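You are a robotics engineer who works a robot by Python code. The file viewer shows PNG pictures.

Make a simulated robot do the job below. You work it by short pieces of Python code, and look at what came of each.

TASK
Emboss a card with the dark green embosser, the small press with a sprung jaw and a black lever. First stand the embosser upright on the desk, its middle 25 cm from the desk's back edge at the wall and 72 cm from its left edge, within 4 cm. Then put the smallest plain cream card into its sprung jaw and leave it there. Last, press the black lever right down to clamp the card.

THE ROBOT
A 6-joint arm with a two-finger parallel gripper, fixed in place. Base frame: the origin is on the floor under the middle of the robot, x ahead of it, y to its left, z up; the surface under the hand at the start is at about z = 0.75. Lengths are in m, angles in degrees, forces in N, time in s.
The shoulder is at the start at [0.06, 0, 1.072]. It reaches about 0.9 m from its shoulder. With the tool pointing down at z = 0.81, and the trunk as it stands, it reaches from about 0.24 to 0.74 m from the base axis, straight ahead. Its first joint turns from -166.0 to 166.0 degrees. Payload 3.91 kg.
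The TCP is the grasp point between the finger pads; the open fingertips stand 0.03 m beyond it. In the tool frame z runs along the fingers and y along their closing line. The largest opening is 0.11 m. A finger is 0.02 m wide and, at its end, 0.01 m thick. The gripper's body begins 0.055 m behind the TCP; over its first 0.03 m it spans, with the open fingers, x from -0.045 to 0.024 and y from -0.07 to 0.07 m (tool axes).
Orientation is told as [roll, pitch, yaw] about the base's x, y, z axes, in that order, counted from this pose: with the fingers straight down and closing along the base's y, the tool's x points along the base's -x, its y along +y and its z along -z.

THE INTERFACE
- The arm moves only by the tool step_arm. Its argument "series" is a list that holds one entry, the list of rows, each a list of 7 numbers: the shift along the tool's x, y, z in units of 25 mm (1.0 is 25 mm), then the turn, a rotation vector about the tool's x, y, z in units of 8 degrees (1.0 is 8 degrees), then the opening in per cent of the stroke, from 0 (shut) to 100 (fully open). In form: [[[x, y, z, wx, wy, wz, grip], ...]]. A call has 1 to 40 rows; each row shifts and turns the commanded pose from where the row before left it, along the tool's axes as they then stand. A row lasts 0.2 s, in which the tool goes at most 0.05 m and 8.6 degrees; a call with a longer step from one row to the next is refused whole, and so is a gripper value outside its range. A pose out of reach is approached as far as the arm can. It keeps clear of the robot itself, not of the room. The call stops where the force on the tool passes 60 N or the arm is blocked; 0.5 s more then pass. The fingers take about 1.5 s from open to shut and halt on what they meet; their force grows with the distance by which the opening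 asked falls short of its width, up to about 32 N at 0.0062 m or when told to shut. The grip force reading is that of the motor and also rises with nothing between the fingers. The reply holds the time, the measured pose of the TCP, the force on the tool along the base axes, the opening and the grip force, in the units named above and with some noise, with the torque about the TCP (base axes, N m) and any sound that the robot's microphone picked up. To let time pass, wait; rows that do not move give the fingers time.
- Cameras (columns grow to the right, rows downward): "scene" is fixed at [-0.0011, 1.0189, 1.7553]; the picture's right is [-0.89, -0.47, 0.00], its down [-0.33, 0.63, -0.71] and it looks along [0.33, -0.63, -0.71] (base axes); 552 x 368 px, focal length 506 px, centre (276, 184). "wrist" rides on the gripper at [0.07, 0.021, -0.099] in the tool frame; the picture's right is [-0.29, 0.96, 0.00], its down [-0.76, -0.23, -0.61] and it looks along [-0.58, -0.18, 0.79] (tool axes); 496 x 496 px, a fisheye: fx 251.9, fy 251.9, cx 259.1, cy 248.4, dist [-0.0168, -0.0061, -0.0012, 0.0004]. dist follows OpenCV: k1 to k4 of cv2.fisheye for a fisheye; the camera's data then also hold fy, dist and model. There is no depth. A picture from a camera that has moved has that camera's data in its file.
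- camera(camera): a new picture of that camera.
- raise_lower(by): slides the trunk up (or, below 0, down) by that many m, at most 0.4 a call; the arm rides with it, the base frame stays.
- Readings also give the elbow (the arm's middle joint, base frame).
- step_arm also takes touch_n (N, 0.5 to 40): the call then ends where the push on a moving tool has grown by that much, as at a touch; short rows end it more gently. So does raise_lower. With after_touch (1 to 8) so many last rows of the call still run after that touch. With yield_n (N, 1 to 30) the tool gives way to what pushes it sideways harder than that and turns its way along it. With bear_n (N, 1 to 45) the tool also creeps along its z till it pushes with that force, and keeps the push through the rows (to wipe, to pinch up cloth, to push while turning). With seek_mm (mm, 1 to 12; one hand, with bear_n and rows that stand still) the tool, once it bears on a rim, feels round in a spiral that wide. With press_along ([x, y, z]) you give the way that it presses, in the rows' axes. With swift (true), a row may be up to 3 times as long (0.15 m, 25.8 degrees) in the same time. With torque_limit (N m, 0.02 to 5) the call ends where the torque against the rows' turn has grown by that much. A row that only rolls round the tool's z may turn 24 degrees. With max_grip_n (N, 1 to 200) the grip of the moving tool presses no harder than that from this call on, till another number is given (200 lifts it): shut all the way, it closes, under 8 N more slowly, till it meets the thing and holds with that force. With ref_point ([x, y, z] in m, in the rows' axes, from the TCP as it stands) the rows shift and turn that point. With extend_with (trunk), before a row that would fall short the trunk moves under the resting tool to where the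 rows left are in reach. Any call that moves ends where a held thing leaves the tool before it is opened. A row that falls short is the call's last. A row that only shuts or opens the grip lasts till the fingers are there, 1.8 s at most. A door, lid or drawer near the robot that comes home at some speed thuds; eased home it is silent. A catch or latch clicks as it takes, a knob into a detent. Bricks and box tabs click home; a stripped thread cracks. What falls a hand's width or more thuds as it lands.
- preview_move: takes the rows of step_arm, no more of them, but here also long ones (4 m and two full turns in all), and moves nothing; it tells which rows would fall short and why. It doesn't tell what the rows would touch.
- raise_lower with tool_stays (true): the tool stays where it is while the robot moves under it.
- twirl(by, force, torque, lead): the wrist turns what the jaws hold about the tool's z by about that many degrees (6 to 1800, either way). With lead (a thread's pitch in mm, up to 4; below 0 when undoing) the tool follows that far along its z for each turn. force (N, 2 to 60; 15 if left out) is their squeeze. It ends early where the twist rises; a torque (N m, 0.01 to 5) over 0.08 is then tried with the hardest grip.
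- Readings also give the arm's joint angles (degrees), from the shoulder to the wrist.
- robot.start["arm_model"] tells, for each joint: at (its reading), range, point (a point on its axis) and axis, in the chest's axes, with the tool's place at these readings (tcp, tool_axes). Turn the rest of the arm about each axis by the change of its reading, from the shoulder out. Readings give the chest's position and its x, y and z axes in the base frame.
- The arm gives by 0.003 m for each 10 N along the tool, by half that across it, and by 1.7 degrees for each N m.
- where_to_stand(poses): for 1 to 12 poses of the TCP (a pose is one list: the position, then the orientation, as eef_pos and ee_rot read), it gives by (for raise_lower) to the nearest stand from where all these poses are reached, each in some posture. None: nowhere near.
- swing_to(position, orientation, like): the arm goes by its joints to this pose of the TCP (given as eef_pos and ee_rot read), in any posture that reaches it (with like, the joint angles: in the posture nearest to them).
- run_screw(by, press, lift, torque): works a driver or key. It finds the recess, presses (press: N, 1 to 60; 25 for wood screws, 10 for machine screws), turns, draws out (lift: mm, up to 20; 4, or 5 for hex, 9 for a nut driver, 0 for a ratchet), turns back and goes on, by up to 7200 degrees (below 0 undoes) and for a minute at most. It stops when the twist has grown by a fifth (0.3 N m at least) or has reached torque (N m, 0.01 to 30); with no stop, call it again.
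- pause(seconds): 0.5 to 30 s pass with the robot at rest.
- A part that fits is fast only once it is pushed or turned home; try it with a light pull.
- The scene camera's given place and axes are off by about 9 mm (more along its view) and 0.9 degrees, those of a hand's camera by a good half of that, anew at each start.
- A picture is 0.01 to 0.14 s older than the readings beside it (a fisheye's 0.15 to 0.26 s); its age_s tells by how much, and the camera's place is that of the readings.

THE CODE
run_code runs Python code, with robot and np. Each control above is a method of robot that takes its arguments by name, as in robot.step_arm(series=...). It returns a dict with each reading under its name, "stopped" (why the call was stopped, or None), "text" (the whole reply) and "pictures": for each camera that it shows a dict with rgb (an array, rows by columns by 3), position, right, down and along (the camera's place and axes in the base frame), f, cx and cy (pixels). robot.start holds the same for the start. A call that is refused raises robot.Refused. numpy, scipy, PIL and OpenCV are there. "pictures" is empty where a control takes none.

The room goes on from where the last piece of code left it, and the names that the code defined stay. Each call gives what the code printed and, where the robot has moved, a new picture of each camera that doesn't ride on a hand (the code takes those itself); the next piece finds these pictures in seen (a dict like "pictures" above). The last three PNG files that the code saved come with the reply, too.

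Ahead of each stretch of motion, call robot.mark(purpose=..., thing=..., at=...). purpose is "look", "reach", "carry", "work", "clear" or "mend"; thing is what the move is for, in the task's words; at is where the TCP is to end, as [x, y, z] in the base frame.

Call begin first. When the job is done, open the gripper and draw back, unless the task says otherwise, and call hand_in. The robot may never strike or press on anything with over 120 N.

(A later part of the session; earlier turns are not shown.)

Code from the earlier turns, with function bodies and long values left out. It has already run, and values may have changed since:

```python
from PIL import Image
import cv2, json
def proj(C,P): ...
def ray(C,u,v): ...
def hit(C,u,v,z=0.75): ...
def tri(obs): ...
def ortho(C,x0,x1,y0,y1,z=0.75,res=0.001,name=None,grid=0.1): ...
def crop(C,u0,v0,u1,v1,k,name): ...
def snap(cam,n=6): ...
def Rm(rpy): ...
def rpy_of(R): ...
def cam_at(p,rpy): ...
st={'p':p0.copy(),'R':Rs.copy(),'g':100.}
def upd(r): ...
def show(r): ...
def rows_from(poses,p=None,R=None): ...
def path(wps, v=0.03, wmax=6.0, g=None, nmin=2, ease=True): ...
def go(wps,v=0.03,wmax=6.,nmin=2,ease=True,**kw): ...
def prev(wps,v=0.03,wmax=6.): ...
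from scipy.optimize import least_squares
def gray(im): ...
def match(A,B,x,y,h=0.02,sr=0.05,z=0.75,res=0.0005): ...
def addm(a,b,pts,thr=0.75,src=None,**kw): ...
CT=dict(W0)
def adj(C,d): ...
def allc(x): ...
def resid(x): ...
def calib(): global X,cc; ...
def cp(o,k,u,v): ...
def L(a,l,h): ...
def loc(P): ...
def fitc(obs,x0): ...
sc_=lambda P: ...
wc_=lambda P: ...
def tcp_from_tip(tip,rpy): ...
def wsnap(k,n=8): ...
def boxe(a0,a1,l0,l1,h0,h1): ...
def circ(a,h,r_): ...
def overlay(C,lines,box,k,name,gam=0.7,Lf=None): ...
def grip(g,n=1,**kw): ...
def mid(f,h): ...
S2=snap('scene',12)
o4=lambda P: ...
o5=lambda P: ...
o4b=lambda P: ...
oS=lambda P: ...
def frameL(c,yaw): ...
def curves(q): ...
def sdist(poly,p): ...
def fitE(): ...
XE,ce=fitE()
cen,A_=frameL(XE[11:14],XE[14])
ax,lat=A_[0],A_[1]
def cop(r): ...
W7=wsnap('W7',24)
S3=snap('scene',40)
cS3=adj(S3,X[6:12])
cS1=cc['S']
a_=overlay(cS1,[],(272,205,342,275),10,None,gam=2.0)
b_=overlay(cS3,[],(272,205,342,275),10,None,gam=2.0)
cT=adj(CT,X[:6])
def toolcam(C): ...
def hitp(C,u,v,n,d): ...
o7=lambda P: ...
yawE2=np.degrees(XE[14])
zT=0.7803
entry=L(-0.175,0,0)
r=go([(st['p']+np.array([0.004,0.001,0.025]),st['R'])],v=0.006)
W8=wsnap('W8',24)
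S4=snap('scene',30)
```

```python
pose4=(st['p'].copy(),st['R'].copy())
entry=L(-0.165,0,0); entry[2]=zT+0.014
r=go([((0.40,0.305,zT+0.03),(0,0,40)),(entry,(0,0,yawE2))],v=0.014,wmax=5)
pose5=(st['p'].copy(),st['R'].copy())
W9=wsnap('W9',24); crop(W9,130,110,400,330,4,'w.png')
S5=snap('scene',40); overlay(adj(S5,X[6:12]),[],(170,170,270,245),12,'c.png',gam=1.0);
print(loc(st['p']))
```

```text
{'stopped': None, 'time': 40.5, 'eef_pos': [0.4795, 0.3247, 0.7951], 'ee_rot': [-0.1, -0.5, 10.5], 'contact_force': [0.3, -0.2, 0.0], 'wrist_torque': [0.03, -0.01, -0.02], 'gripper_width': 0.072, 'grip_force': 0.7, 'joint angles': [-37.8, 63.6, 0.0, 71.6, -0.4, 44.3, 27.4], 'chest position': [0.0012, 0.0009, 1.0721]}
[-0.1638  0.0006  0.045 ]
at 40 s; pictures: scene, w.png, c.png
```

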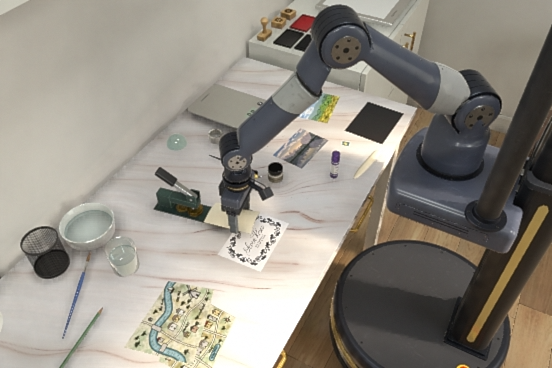

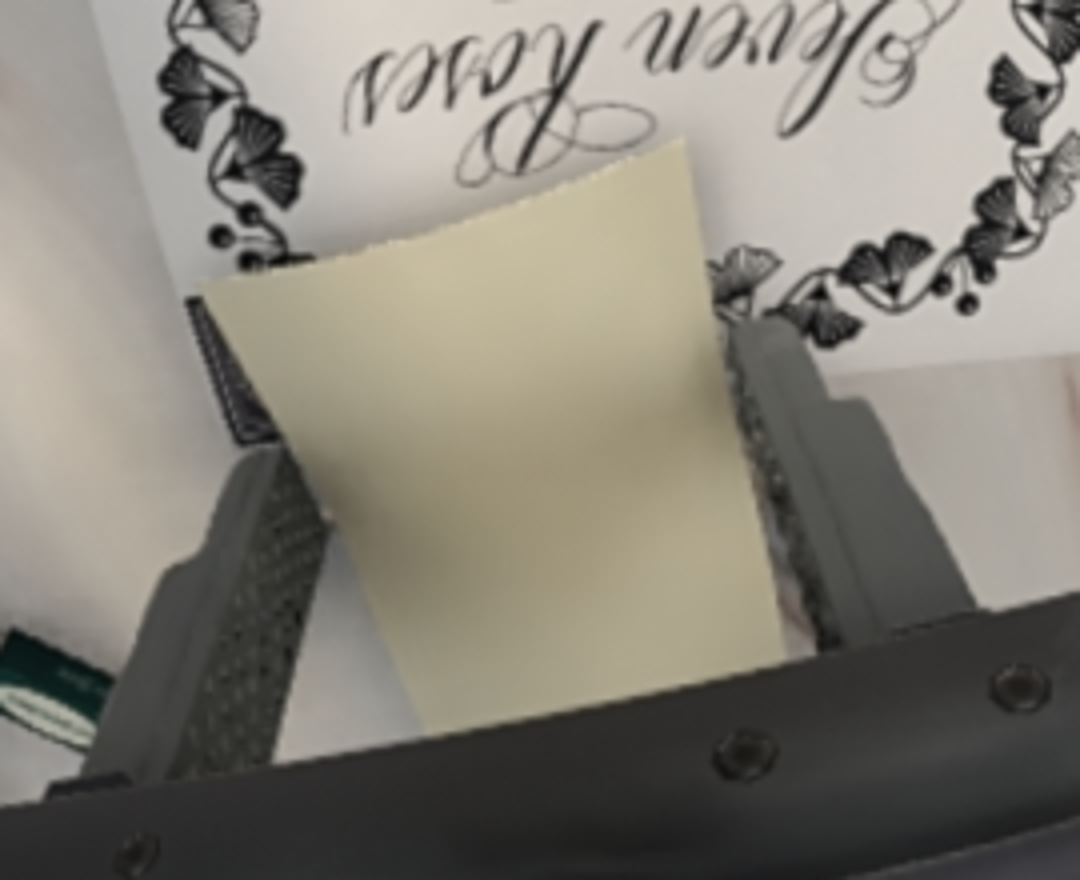

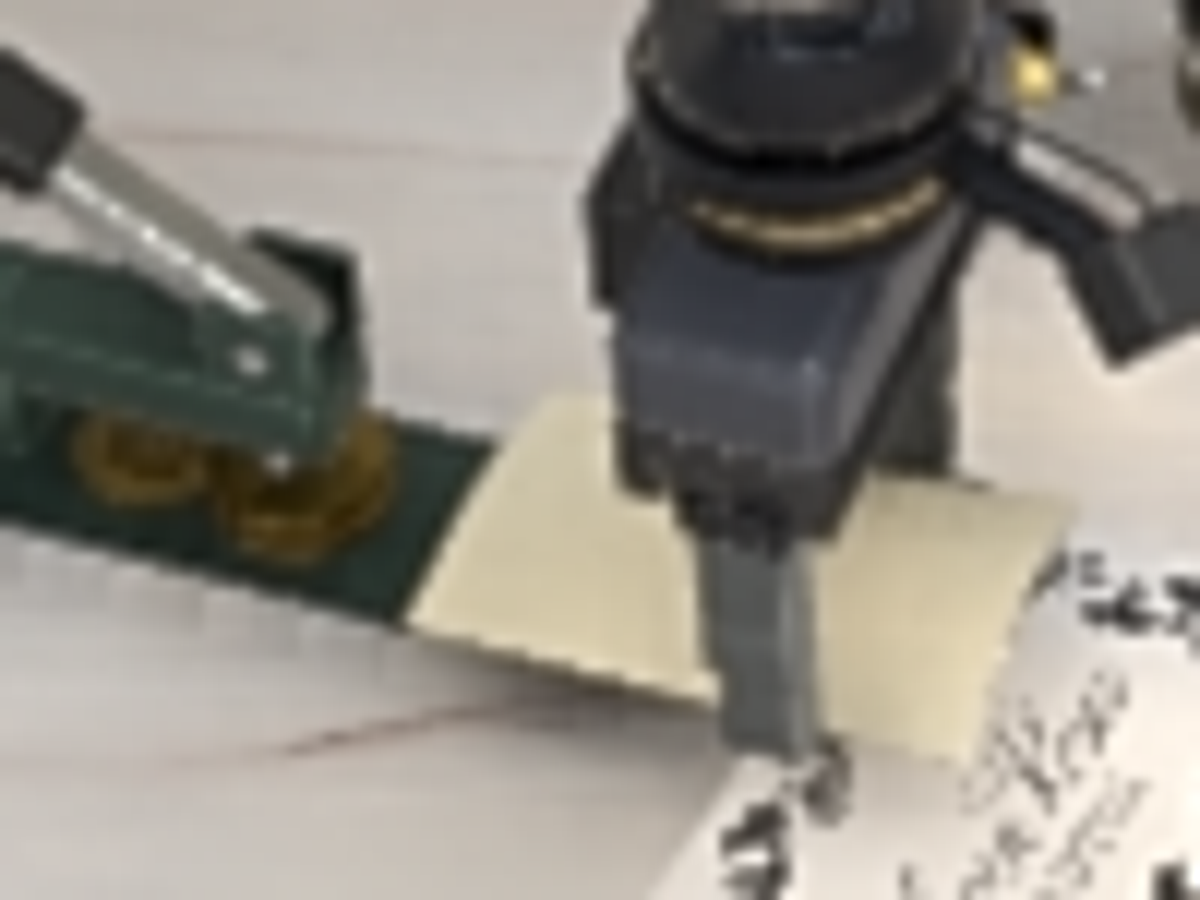

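```python
cS5=dict(ce['S']); cS5['rgb']=S5['rgb']; o5s=lambda P:[cp((170,170),12,*p) for p in P]
w9=cc['W9']
def curve3(Ca,pa,Cb,pbs):
    # point on ray of Ca whose projection lies on polyline pbs in Cb
    d=ray(Ca,*pa); poly=np.array(pbs); poly=np.vstack([poly[0]+(poly[0]-poly[1])*2,poly,poly[-1]+(poly[-1]-poly[-2])*2])
    t0=(0.765-Ca['position'][2])/d[2]
    o=least_squares(lambda t:[sdist(poly,proj(Cb,Ca['position']+d*t[0]))],[t0],x_scale=.001); return Ca['position']+d*o.x[0]
right=o7([(686,136),(718,320),(748,470),(790,655)]); left=o7([(198,285),(283,440),(335,530),(378,630),(424,735)])
for p in o5s([(405,626),(560,665),(715,705),(965,762)]): print('near',loc(curve3(cS5,p,w9,right)),loc(hitp(cS5,*p,lat,lat@cen+0.0372)))
for p in o5s([(552,397),(1078,503)]): print('far',loc(curve3(cS5,p,w9,left)),loc(hitp(cS5,*p,lat,lat@cen-0.037)))
print('rear corners',loc(tri([(cS5,*o5s([(965,762)])[0]),(w9,*right[0])])[0]),loc(tri([(cS5,*o5s([(1078,503)])[0]),(w9,*left[0])])[0]))
# subpixel leading edge against the dark base
g=gray(S5['rgb'])
for v in range(207,222):
    row=g[v,198:216]; i=np.argmax(np.diff(row)); lo=row[max(i-2,0)]; hi=row[min(i+3,17)]
    seg=(row[i-1:i+3]-lo)/(hi-lo); u=198+i+2.5-seg.sum()
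    print(v,round(u,2),loc(hitp(cS5,u,v,ax,ax@cen-0.079)))
tipl=loc(st['p']+0.03*st['R'][:,2]); print('tip',tipl)
fb=boxe(tipl[0]-.01,tipl[0]+.01,tipl[1]+.036,tipl[1]+.046,tipl[2],tipl[2]+.02)+boxe(tipl[0]-.01,tipl[0]+.01,tipl[1]-.036,tipl[1]-.046,tipl[2],tipl[2]+.02)
overlay(cS5,list(curves(XE[:11]).values())+fb,(170,170,270,245),12,'c.png',gam=0.8);
```

```text
near [-0.0777  0.0391  0.0199] [-0.0765  0.0372  0.0173]
near [-0.1122  0.0372  0.0177] [-0.1122  0.0372  0.0177]
near [-0.1467  0.036   0.0161] [-0.1474  0.0372  0.0177]
near [-0.2033  0.0371  0.0202] [-0.2033  0.0372  0.0203]
far [-0.0741 -0.045   0.0029] [-0.0784 -0.037   0.0127]
far [-0.203  -0.0341  0.0244] [-0.2019 -0.037   0.0209]
rear corners [-0.204   0.0373  0.0203] [-0.2039 -0.0347  0.0236]
207 210.9 [-0.079  -0.0081  0.026 ]
208 210.29 [-0.079  -0.0042  0.0263]
209 209.7 [-0.079  -0.0004  0.0264]
210 208.91 [-0.079   0.0044  0.0277]
211 208.43 [-0.079   0.0076  0.0273]
212 207.93 [-0.079   0.0109  0.0269]
213 207.26 [-0.079   0.015   0.0275]
214 206.9 [-0.079   0.0176  0.0264]
215 206.18 [-0.079   0.0219  0.0272]
216 205.93 [-0.079   0.0239  0.0256]
217 205.3 [-0.079   0.0278  0.0259]
218 204.89 [-0.079   0.0306  0.0251]
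219 204.25 [-0.079   0.0344  0.0255]
220 203.81 [-0.079   0.0374  0.0249]
221 203.51 [-0.079   0.0396  0.0235]
tip [-0.1635  0.0006  0.015 ]
at 40 s; pictures: c.png
```

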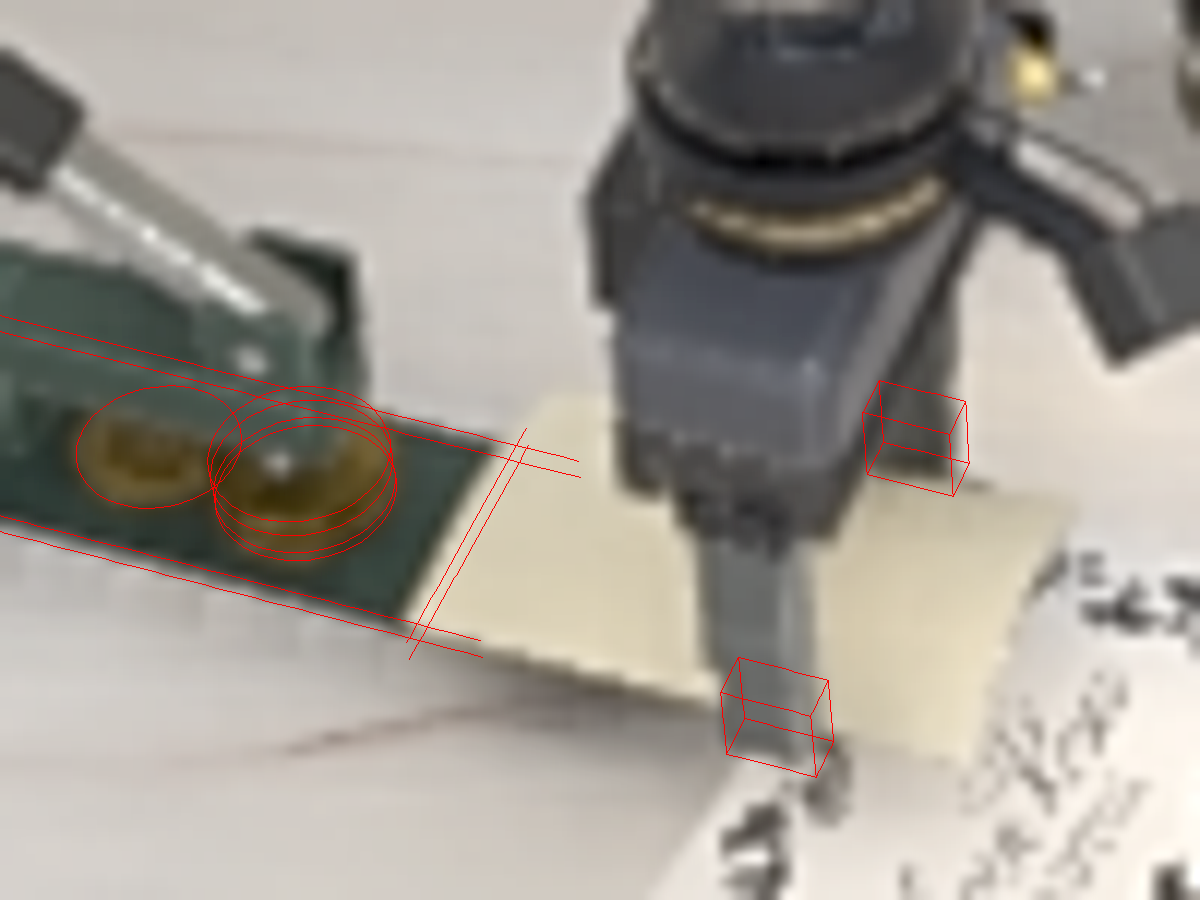

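```python
def lead(C,pose,xl=-0.085,lab=''):
    p,R=pose; out=[]
    im=C['rgb'].astype(np.float32); yel=(im[...,0]+im[...,1])/2-im[...,2]; g=gray(C['rgb'])
    for y in (-0.033,-0.025,-0.012,0,0.012,0.025,0.033):
        hs=np.arange(-0.012,0.024,0.0002); res=[]
        for ch in (yel,g):
            prof=0
            for dy in np.linspace(-0.003,0.003,7):
                P=p+np.c_[hs*0+xl,hs*0+y+dy,0.03-hs]@R.T; uv=proj(C,P).astype(np.float32)
                prof=prof+cv2.remap(ch,uv[None,:,0],uv[None,:,1],cv2.INTER_CUBIC)[0]
            d=np.gradient(cv2.GaussianBlur(prof[None],(0,0),6)[0]); res.append(round(hs[np.argmax(d)]*1000,1))
        out.append(tuple(float(v) for v in res))
    print(lab,out)
poseD=(np.array([0.3066,0.2787,0.7803]),Rm((0,0,88.0)))
lead(cc['S'],poseD,lab='flat'); lead(adj(S2,X[6:12]),poseD,lab='flat'); lead(cS3,poseD,lab='gripped'); lead(adj(S4,X[6:12]),pose4,lab='lifted')
d=S5['rgb'].astype(float)-S2['rgb'].astype(float)
D=dict(cS5); D['rgb']=np.clip(128+3*d,0,255).astype(np.uint8); overlay(D,[],(195,192,245,232),24,'c.png',gam=1);
Image.fromarray(np.dstack([gray(W7['rgb']),gray(W8['rgb']),gray(W9['rgb'])]).astype(np.uint8)[130:310,165:345]).resize((1080,1080),Image.BICUBIC).save('w.png')
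```

```text
flat [(-4.2, -0.8), (-3.0, -0.2), (-2.4, -3.0), (-4.8, -3.6), (4.0, -3.0), (-5.0, -1.2), (-3.8, -1.0)]
flat [(-2.8, -0.6), (-1.6, 0.2), (-1.6, -2.6), (-3.2, -3.0), (-1.8, -2.6), (-4.0, -1.2), (-3.4, -0.6)]
gripped [(2.2, 2.8), (4.0, 4.2), (4.8, 5.4), (5.4, 6.4), (3.8, 6.2), (1.4, 4.0), (-0.2, 3.2)]
lifted [(1.0, 2.0), (2.4, 3.2), (3.2, 4.4), (4.6, 5.6), (3.6, 5.2), (0.8, 3.6), (-0.6, 2.6)]
at 40 s; pictures: c.png, w.png
```

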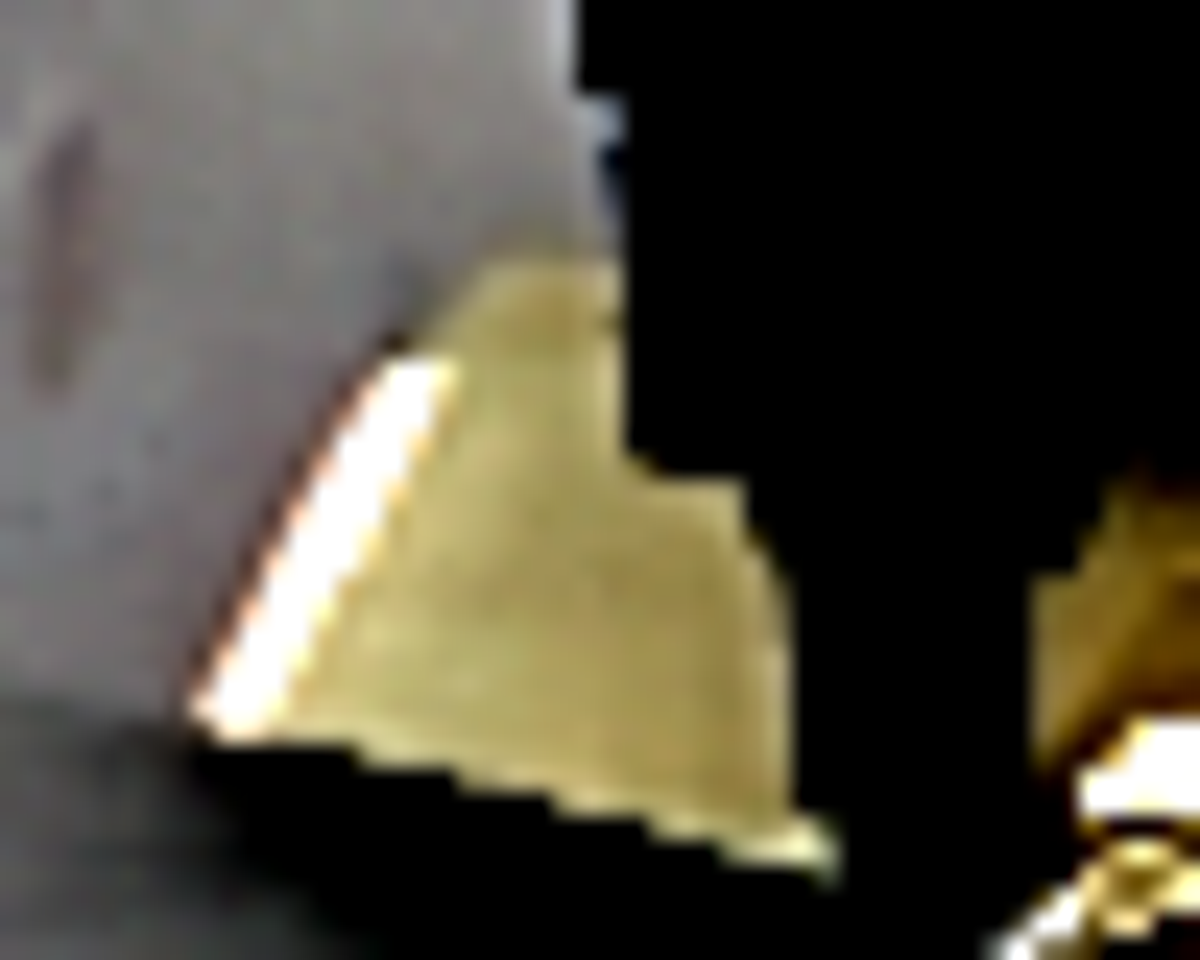

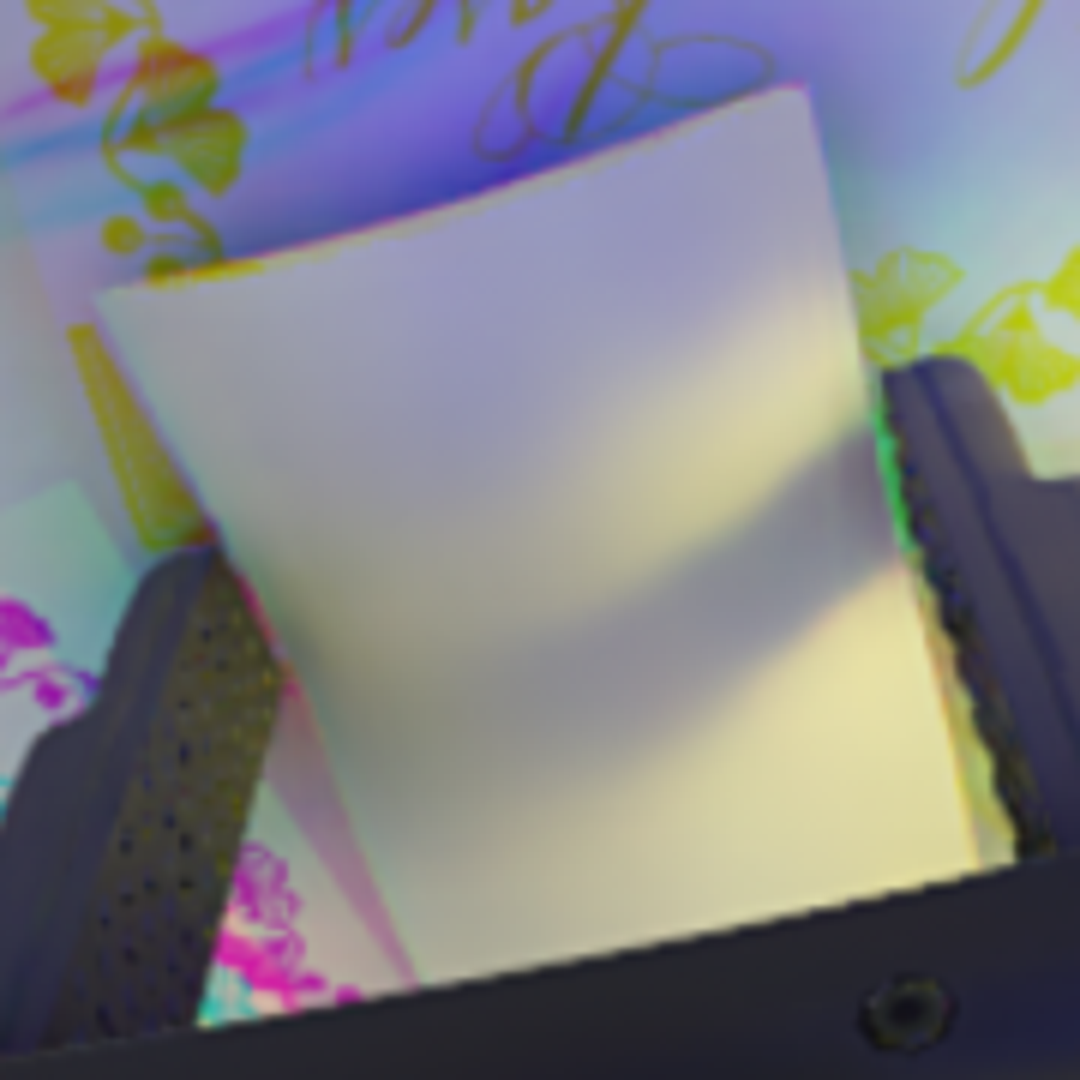

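```python
def tipgo(a,h,pitch=-0.5,l=0.0,g=None,v=0.005):
    rp=(0,pitch,yawE2); wp=(tcp_from_tip(L(a,l,h),rp),rp) if g is None else (tcp_from_tip(L(a,l,h),rp),rp,g)
    return wp
def look(n=30):
    global Sx,Wx
    Sx=dict(ce['S']); Sx['rgb']=snap('scene',n)['rgb']; Wx=adj(snap('wrist',12),X[:6])
    overlay(Sx,[],(160,175,250,240),13,'c.png',gam=0.8); crop(Wx,130,110,400,330,4,'w.png')
    print('tip',loc(st['p']+0.03*st['R'][:,2]))
r=go([tipgo(-0.154,0.0095),tipgo(-0.145,0.006)],v=0.005)
look()
```

```text
{'stopped': None, 'time': 42.8, 'eef_pos': [0.4964, 0.3272, 0.787], 'ee_rot': [0.3, -0.1, 10.6], 'contact_force': [-0.2, -0.2, 0.3], 'wrist_torque': [0.01, -0.02, -0.03], 'gripper_width': 0.072, 'grip_force': 0.2, 'joint angles': [-36.7, 66.2, 0.0, 67.6, 0.3, 46.0, 25.9], 'chest position': [0.0012, 0.0009, 1.0721]}
tip [-0.1467  0.0002  0.0069]
at 43 s; pictures: scene, c.png, w.png
```

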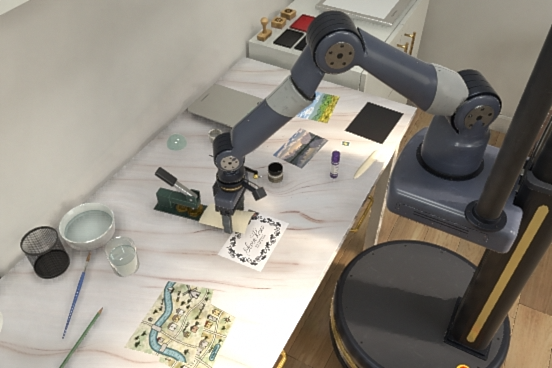

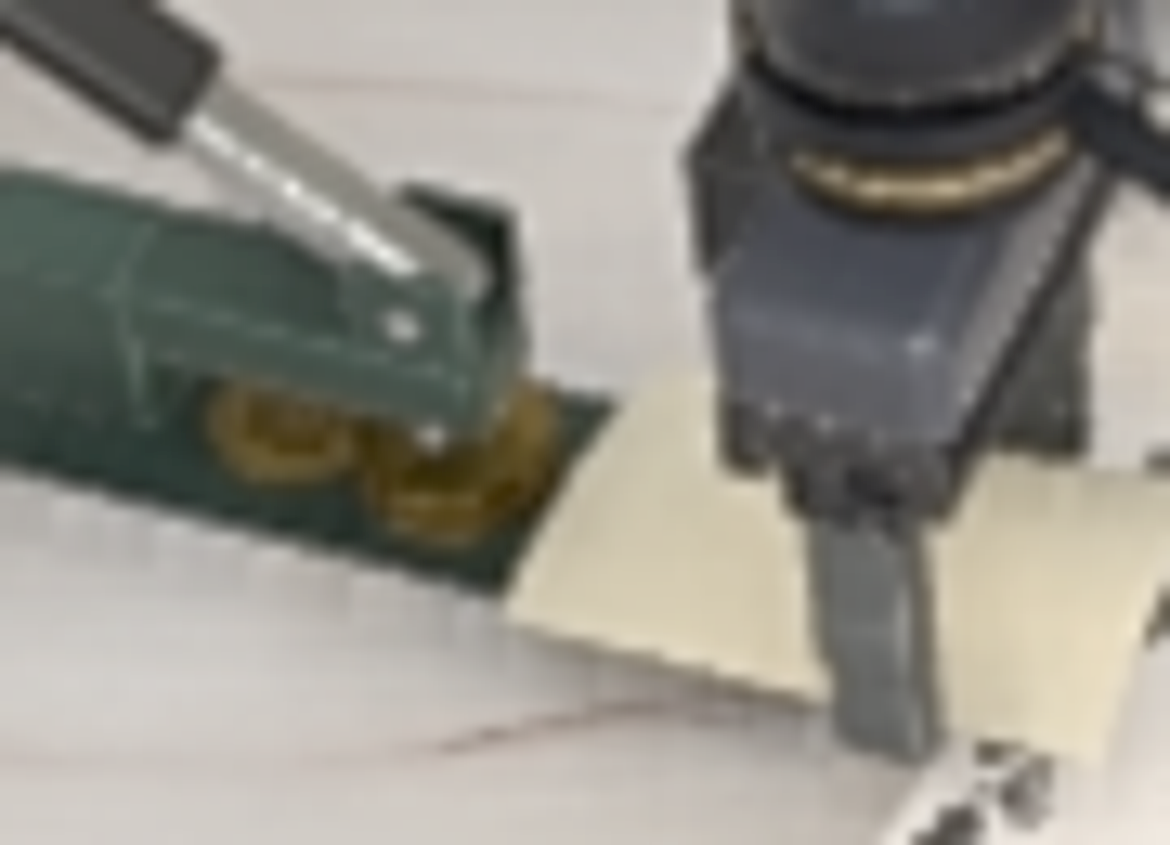

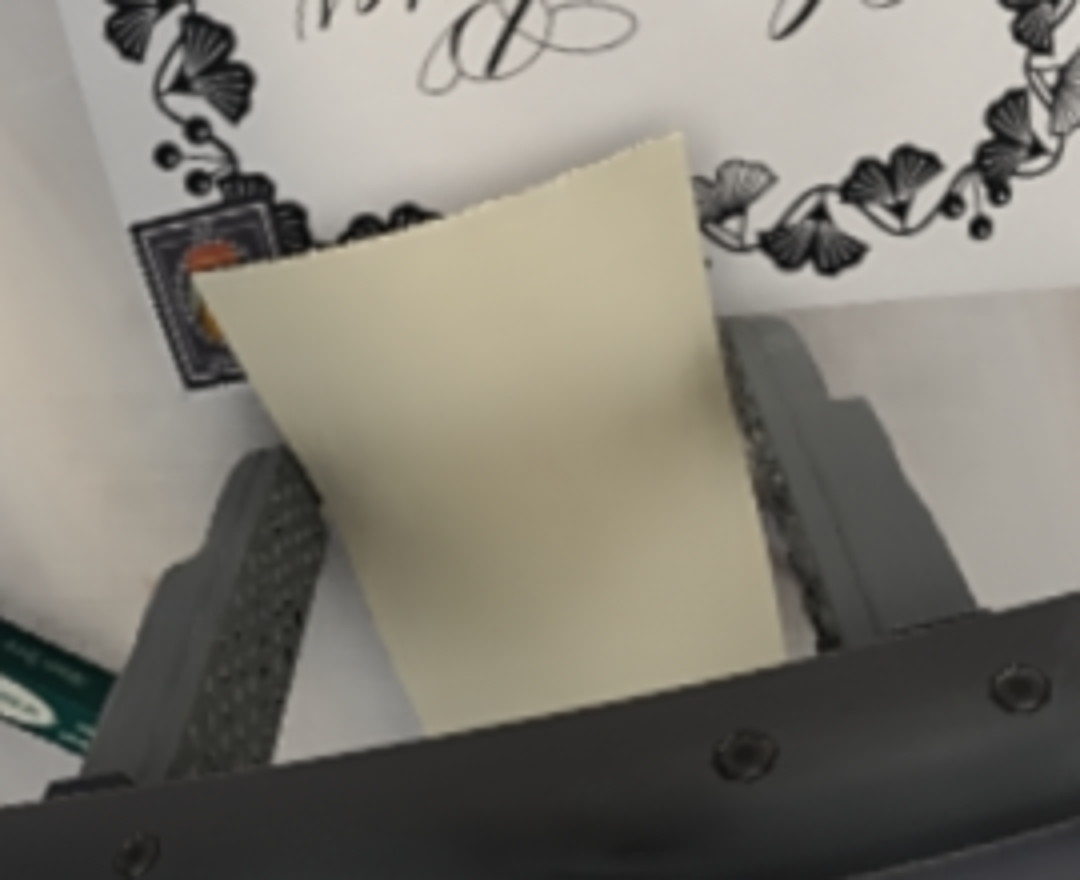

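```python
ox=lambda P:[cp((160,175),13,*p) for p in P]
right=o7([(681,129),(718,320),(748,470),(786,655)]); left=o7([(190,272),(283,440),(335,530),(378,630),(424,735)])
for p in ox([(503,620),(660,660),(825,700),(1100,757)]): print('near',loc(curve3(Sx,p,Wx,right)),loc(hitp(Sx,*p,lat,lat@cen+0.0365)))
print('rear',loc(hit(Wx,*right[0],cen[2]+0.011)),loc(hit(Wx,*left[0],cen[2]+0.013)),loc(hit(Wx,*o7([(450,214)])[0],cen[2]+0.023)))
g=gray(Sx['rgb'])
for v in range(207,221):
    u0=int(206-(v-207)*0.6)-4; row=g[v,u0:u0+10]; i=np.argmax(np.diff(row)); lo=row[max(i-2,0)]; hi=row[min(i+3,9)]
    seg=(row[i-1:i+3]-lo)/(hi-lo); u=u0+i+2.5-seg.sum()
    print(v,round(u,2),loc(hitp(Sx,u,v,ax,ax@cen-0.0615)))
print('far',loc(hitp(Sx,*ox([(652,370)])[0],lat,lat@cen-0.0385)))
```

```text
near [-0.0613  0.0368  0.0092] [-0.0611  0.0365  0.0087]
near [-0.0942  0.0355  0.0077] [-0.0948  0.0365  0.009 ]
near [-0.1288  0.0347  0.0074] [-0.1298  0.0365  0.0099]
near [-0.1867  0.035   0.0125] [-0.1873  0.0365  0.0144]
rear [-0.1908  0.0354  0.011 ] [-0.1919 -0.0365  0.013 ] [-0.1909  0.0037  0.023 ]
207 206.34 [-0.0615 -0.0153  0.0123]
208 205.59 [-0.0615 -0.0107  0.0133]
209 204.99 [-0.0615 -0.0068  0.0134]
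210 204.11 [-0.0615 -0.0016  0.0152]
211 203.5 [-0.0615  0.0023  0.0153]
212 203.08 [-0.0615  0.0051  0.0145]
213 202.44 [-0.0615  0.0091  0.0149]
214 201.74 [-0.0615  0.0134  0.0156]
215 201.06 [-0.0615  0.0175  0.0162]
216 200.54 [-0.0615  0.0209  0.0159]
217 199.99 [-0.0615  0.0243  0.0158]
218 199.41 [-0.0615  0.0279  0.0158]
219 199.01 [-0.0615  0.0307  0.0149]
220 199.11 [-0.0615  0.031   0.0114]
far [-0.06   -0.0385  0.0033]
at 43 s; pictures: none, as the robot has not moved
```

```python
r=go([tipgo(-0.119,0.0065,pitch=-0.3)],v=0.004)
look()
```

```text
{'stopped': None, 'time': 45.1, 'eef_pos': [0.5257, 0.3327, 0.7867], 'ee_rot': [-0.2, -0.2, 10.5], 'contact_force': [-0.9, 0.8, 0.5], 'wrist_torque': [-0.01, 0.0, 0.01], 'gripper_width': 0.072, 'grip_force': 0.6, 'joint angles': [-35.6, 69.1, 0.0, 60.6, -0.3, 50.2, 25.3], 'chest position': [0.0013, 0.0009, 1.0721]}
tip [-1.168e-01 -1.000e-04  6.600e-03]
at 45 s; pictures: scene, c.png, w.png
```

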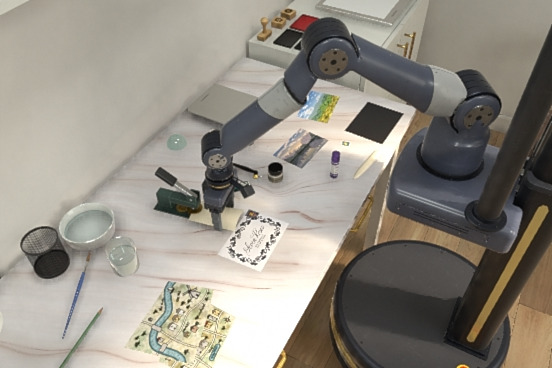

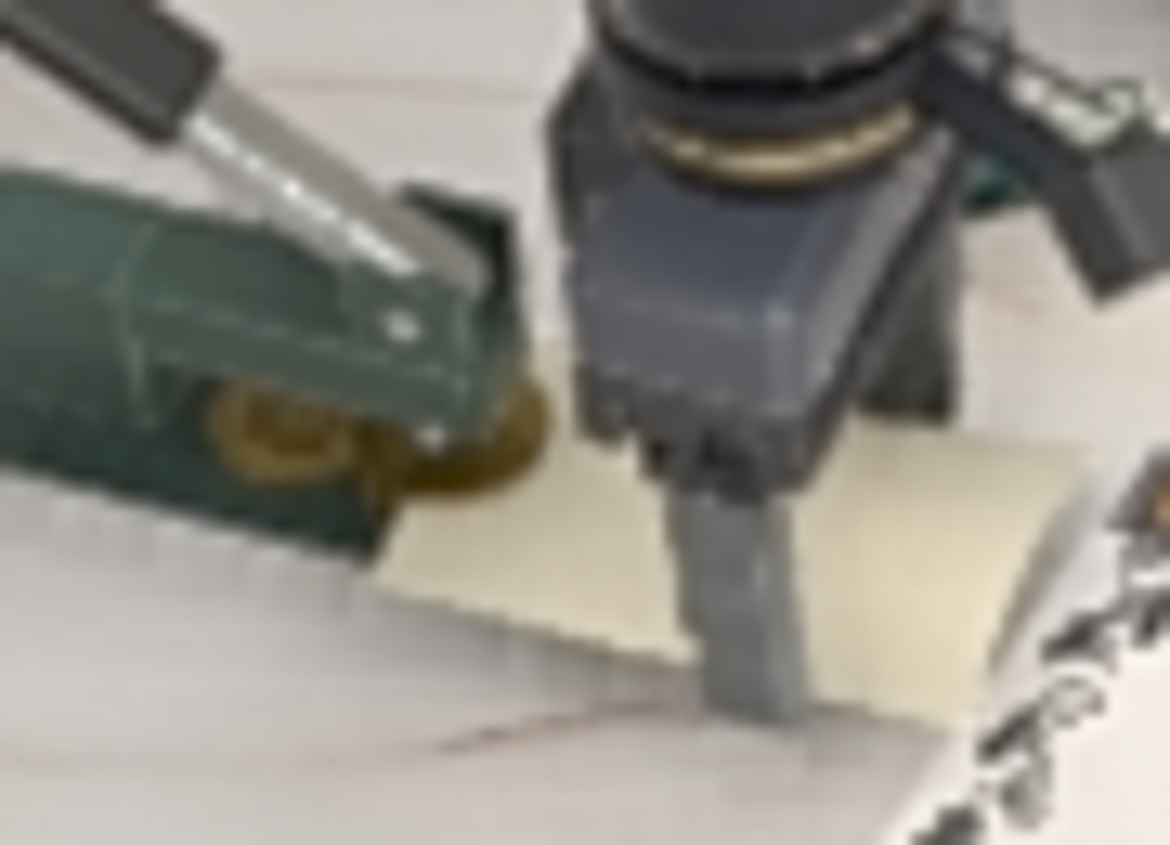

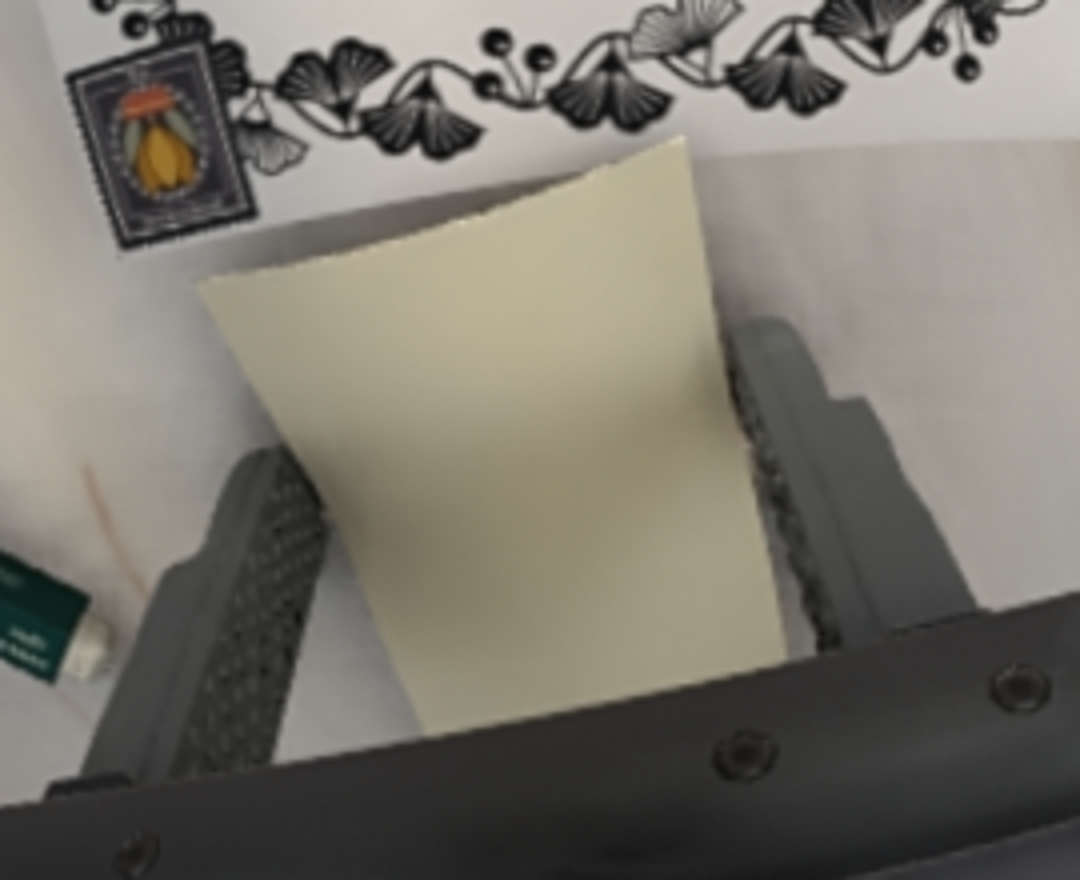

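```python
r=go([tipgo(-0.098,0.005,pitch=-0.8),tipgo(-0.085,0.003,pitch=-1.5)],v=0.004)
look()
```

```text
{'stopped': None, 'time': 47.4, 'eef_pos': [0.5546, 0.3371, 0.7828], 'ee_rot': [0.2, -1.7, 10.6], 'contact_force': [1.0, -0.1, 0.8], 'wrist_torque': [0.0, 0.03, -0.02], 'gripper_width': 0.072, 'grip_force': 0.6, 'joint angles': [-34.4, 72.4, 0.0, 53.8, -0.7, 52.0, 24.2], 'chest position': [0.0014, 0.0009, 1.0721]}
tip [-0.0868 -0.0008  0.0027]
at 47 s; pictures: scene, c.png, w.png
```

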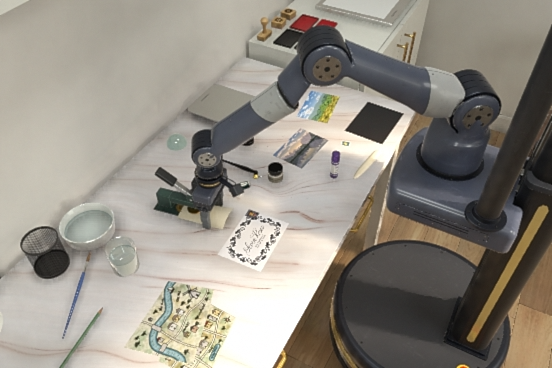

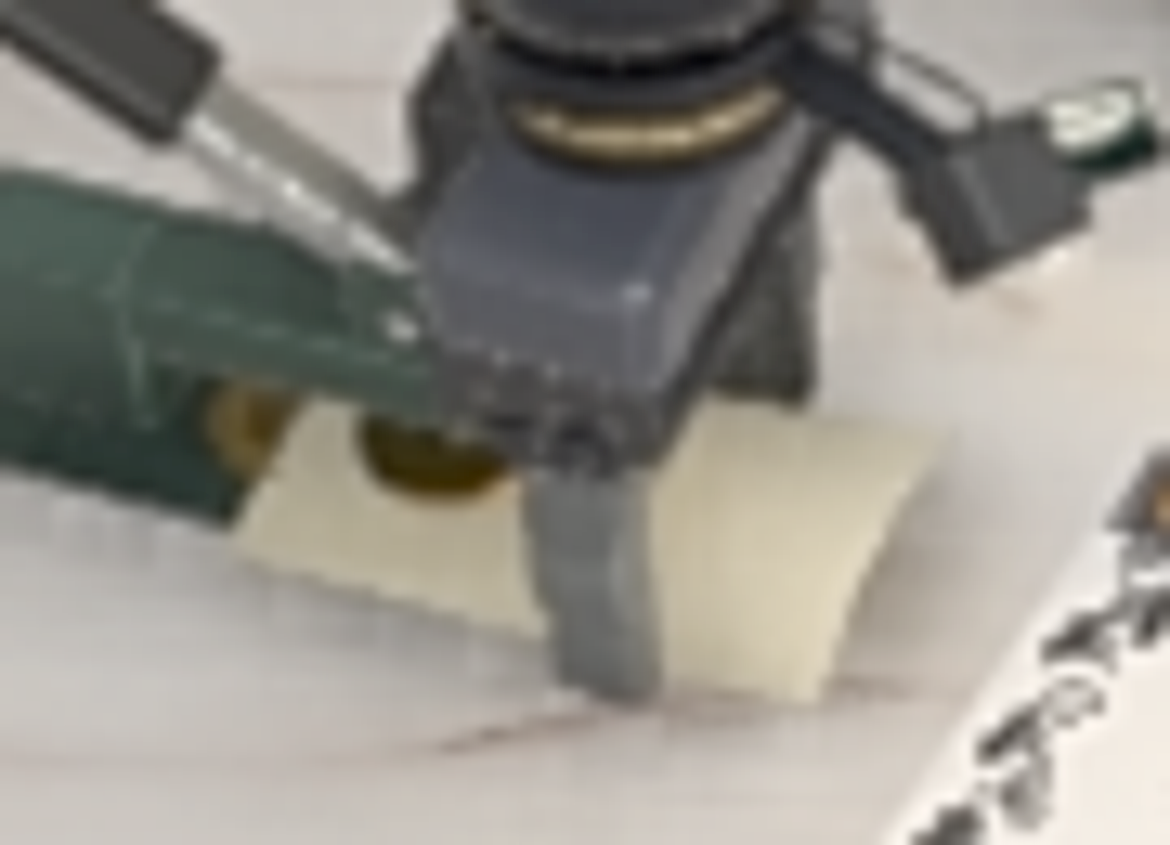

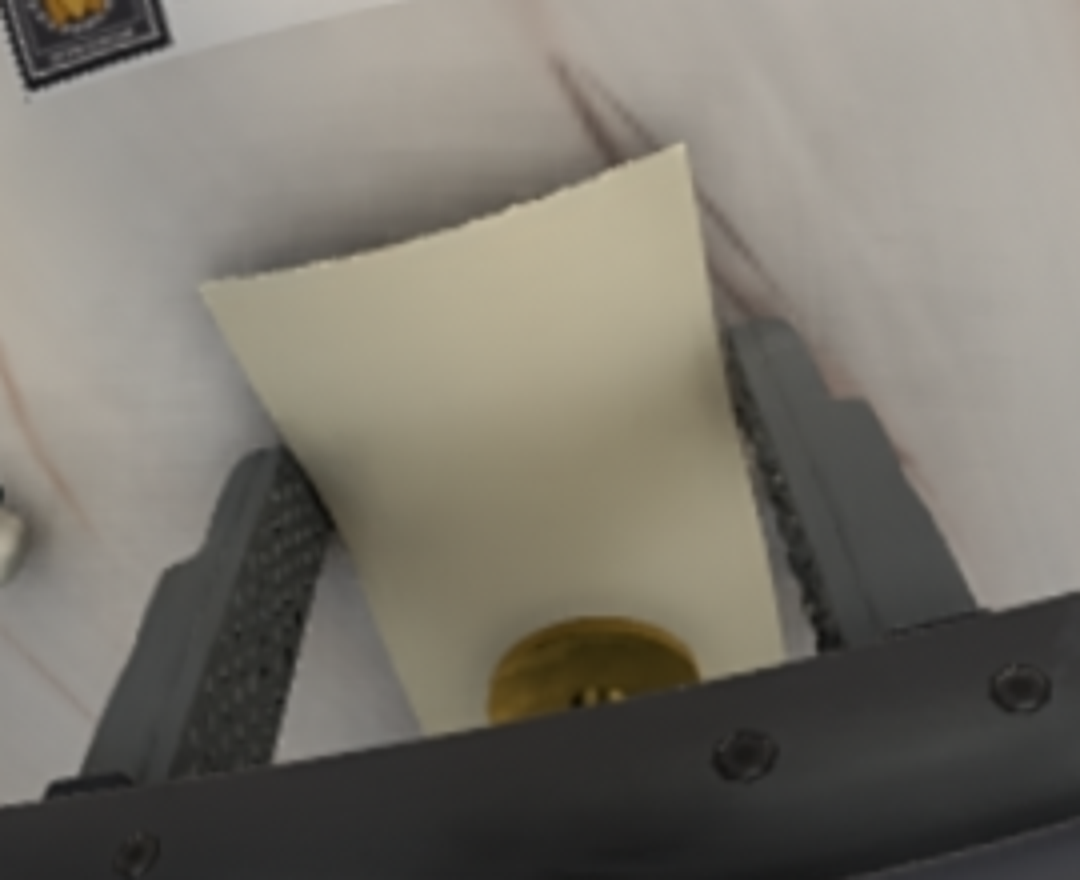

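```python
r=go([tipgo(-0.066,0.003,pitch=-2.0,l=-0.0003)],v=0.004,touch_n=5)
look()
```

```text
{'stopped': None, 'time': 49.3, 'eef_pos': [0.5751, 0.3415, 0.7821], 'ee_rot': [0.2, -1.7, 10.6], 'contact_force': [0.1, 0.2, -0.5], 'wrist_torque': [-0.03, 0.0, -0.01], 'gripper_width': 0.072, 'grip_force': 0.2, 'joint angles': [-33.8, 75.2, 0.0, 47.4, -0.6, 55.7, 23.5], 'chest position': [0.0015, 0.001, 1.0721]}
tip [-0.0658 -0.0002  0.002 ]
at 49 s; pictures: scene, c.png, w.png
```

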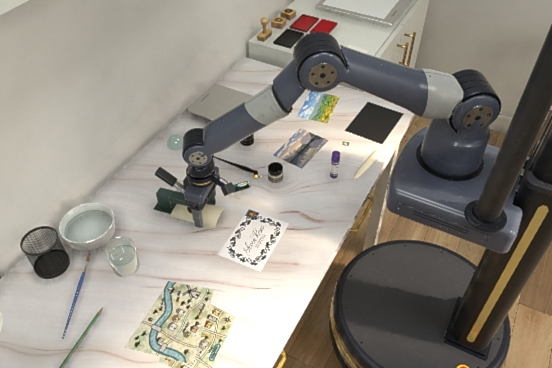

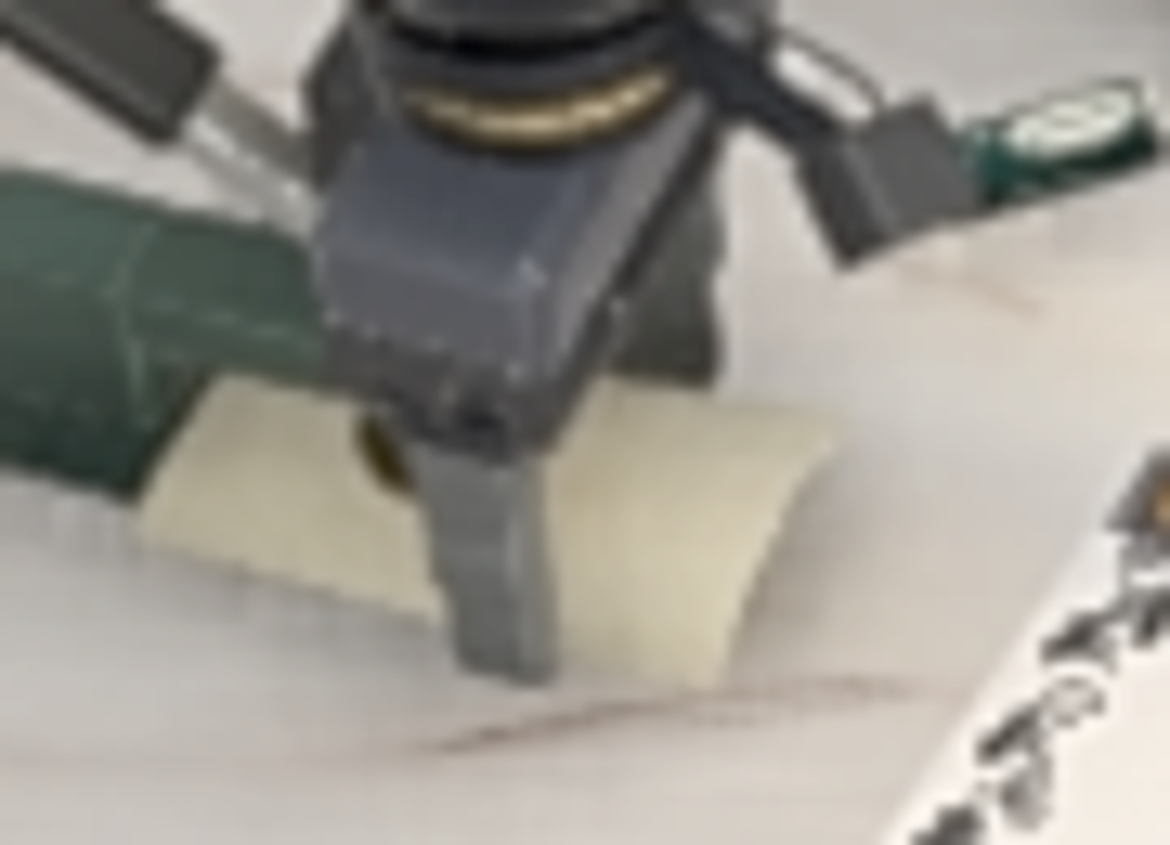

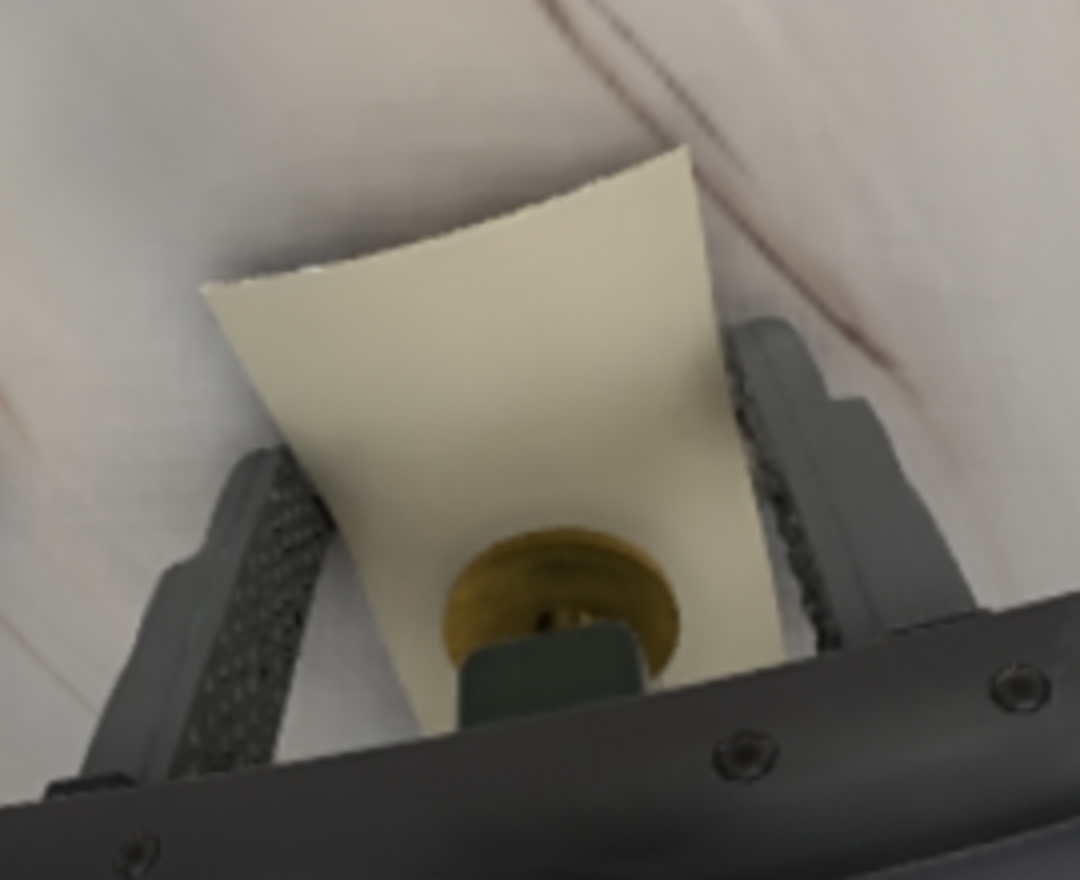

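```python
wp=tipgo(-0.066,0.055,pitch=-4)
robot.mark(purpose='clear',thing='smallest plain cream card',at=[float(v) for v in wp[0]])
r=grip(88,max_grip_n=200)
look(12)
```

```text
{'stopped': None, 'time': 50.1, 'eef_pos': [0.5749, 0.342, 0.7819], 'ee_rot': [-0.4, -1.8, 10.6], 'contact_force': [0.0, 0.6, 0.8], 'wrist_torque': [0.01, 0.06, -0.01], 'gripper_width': 0.0969, 'grip_force': 0.0, 'joint angles': [-34.0, 75.3, 0.0, 47.2, -1.2, 55.9, 24.0], 'chest position': [0.0015, 0.001, 1.0721]}
tip [-0.0659 -0.      0.0018]
at 50 s; pictures: scene, c.png, w.png
```

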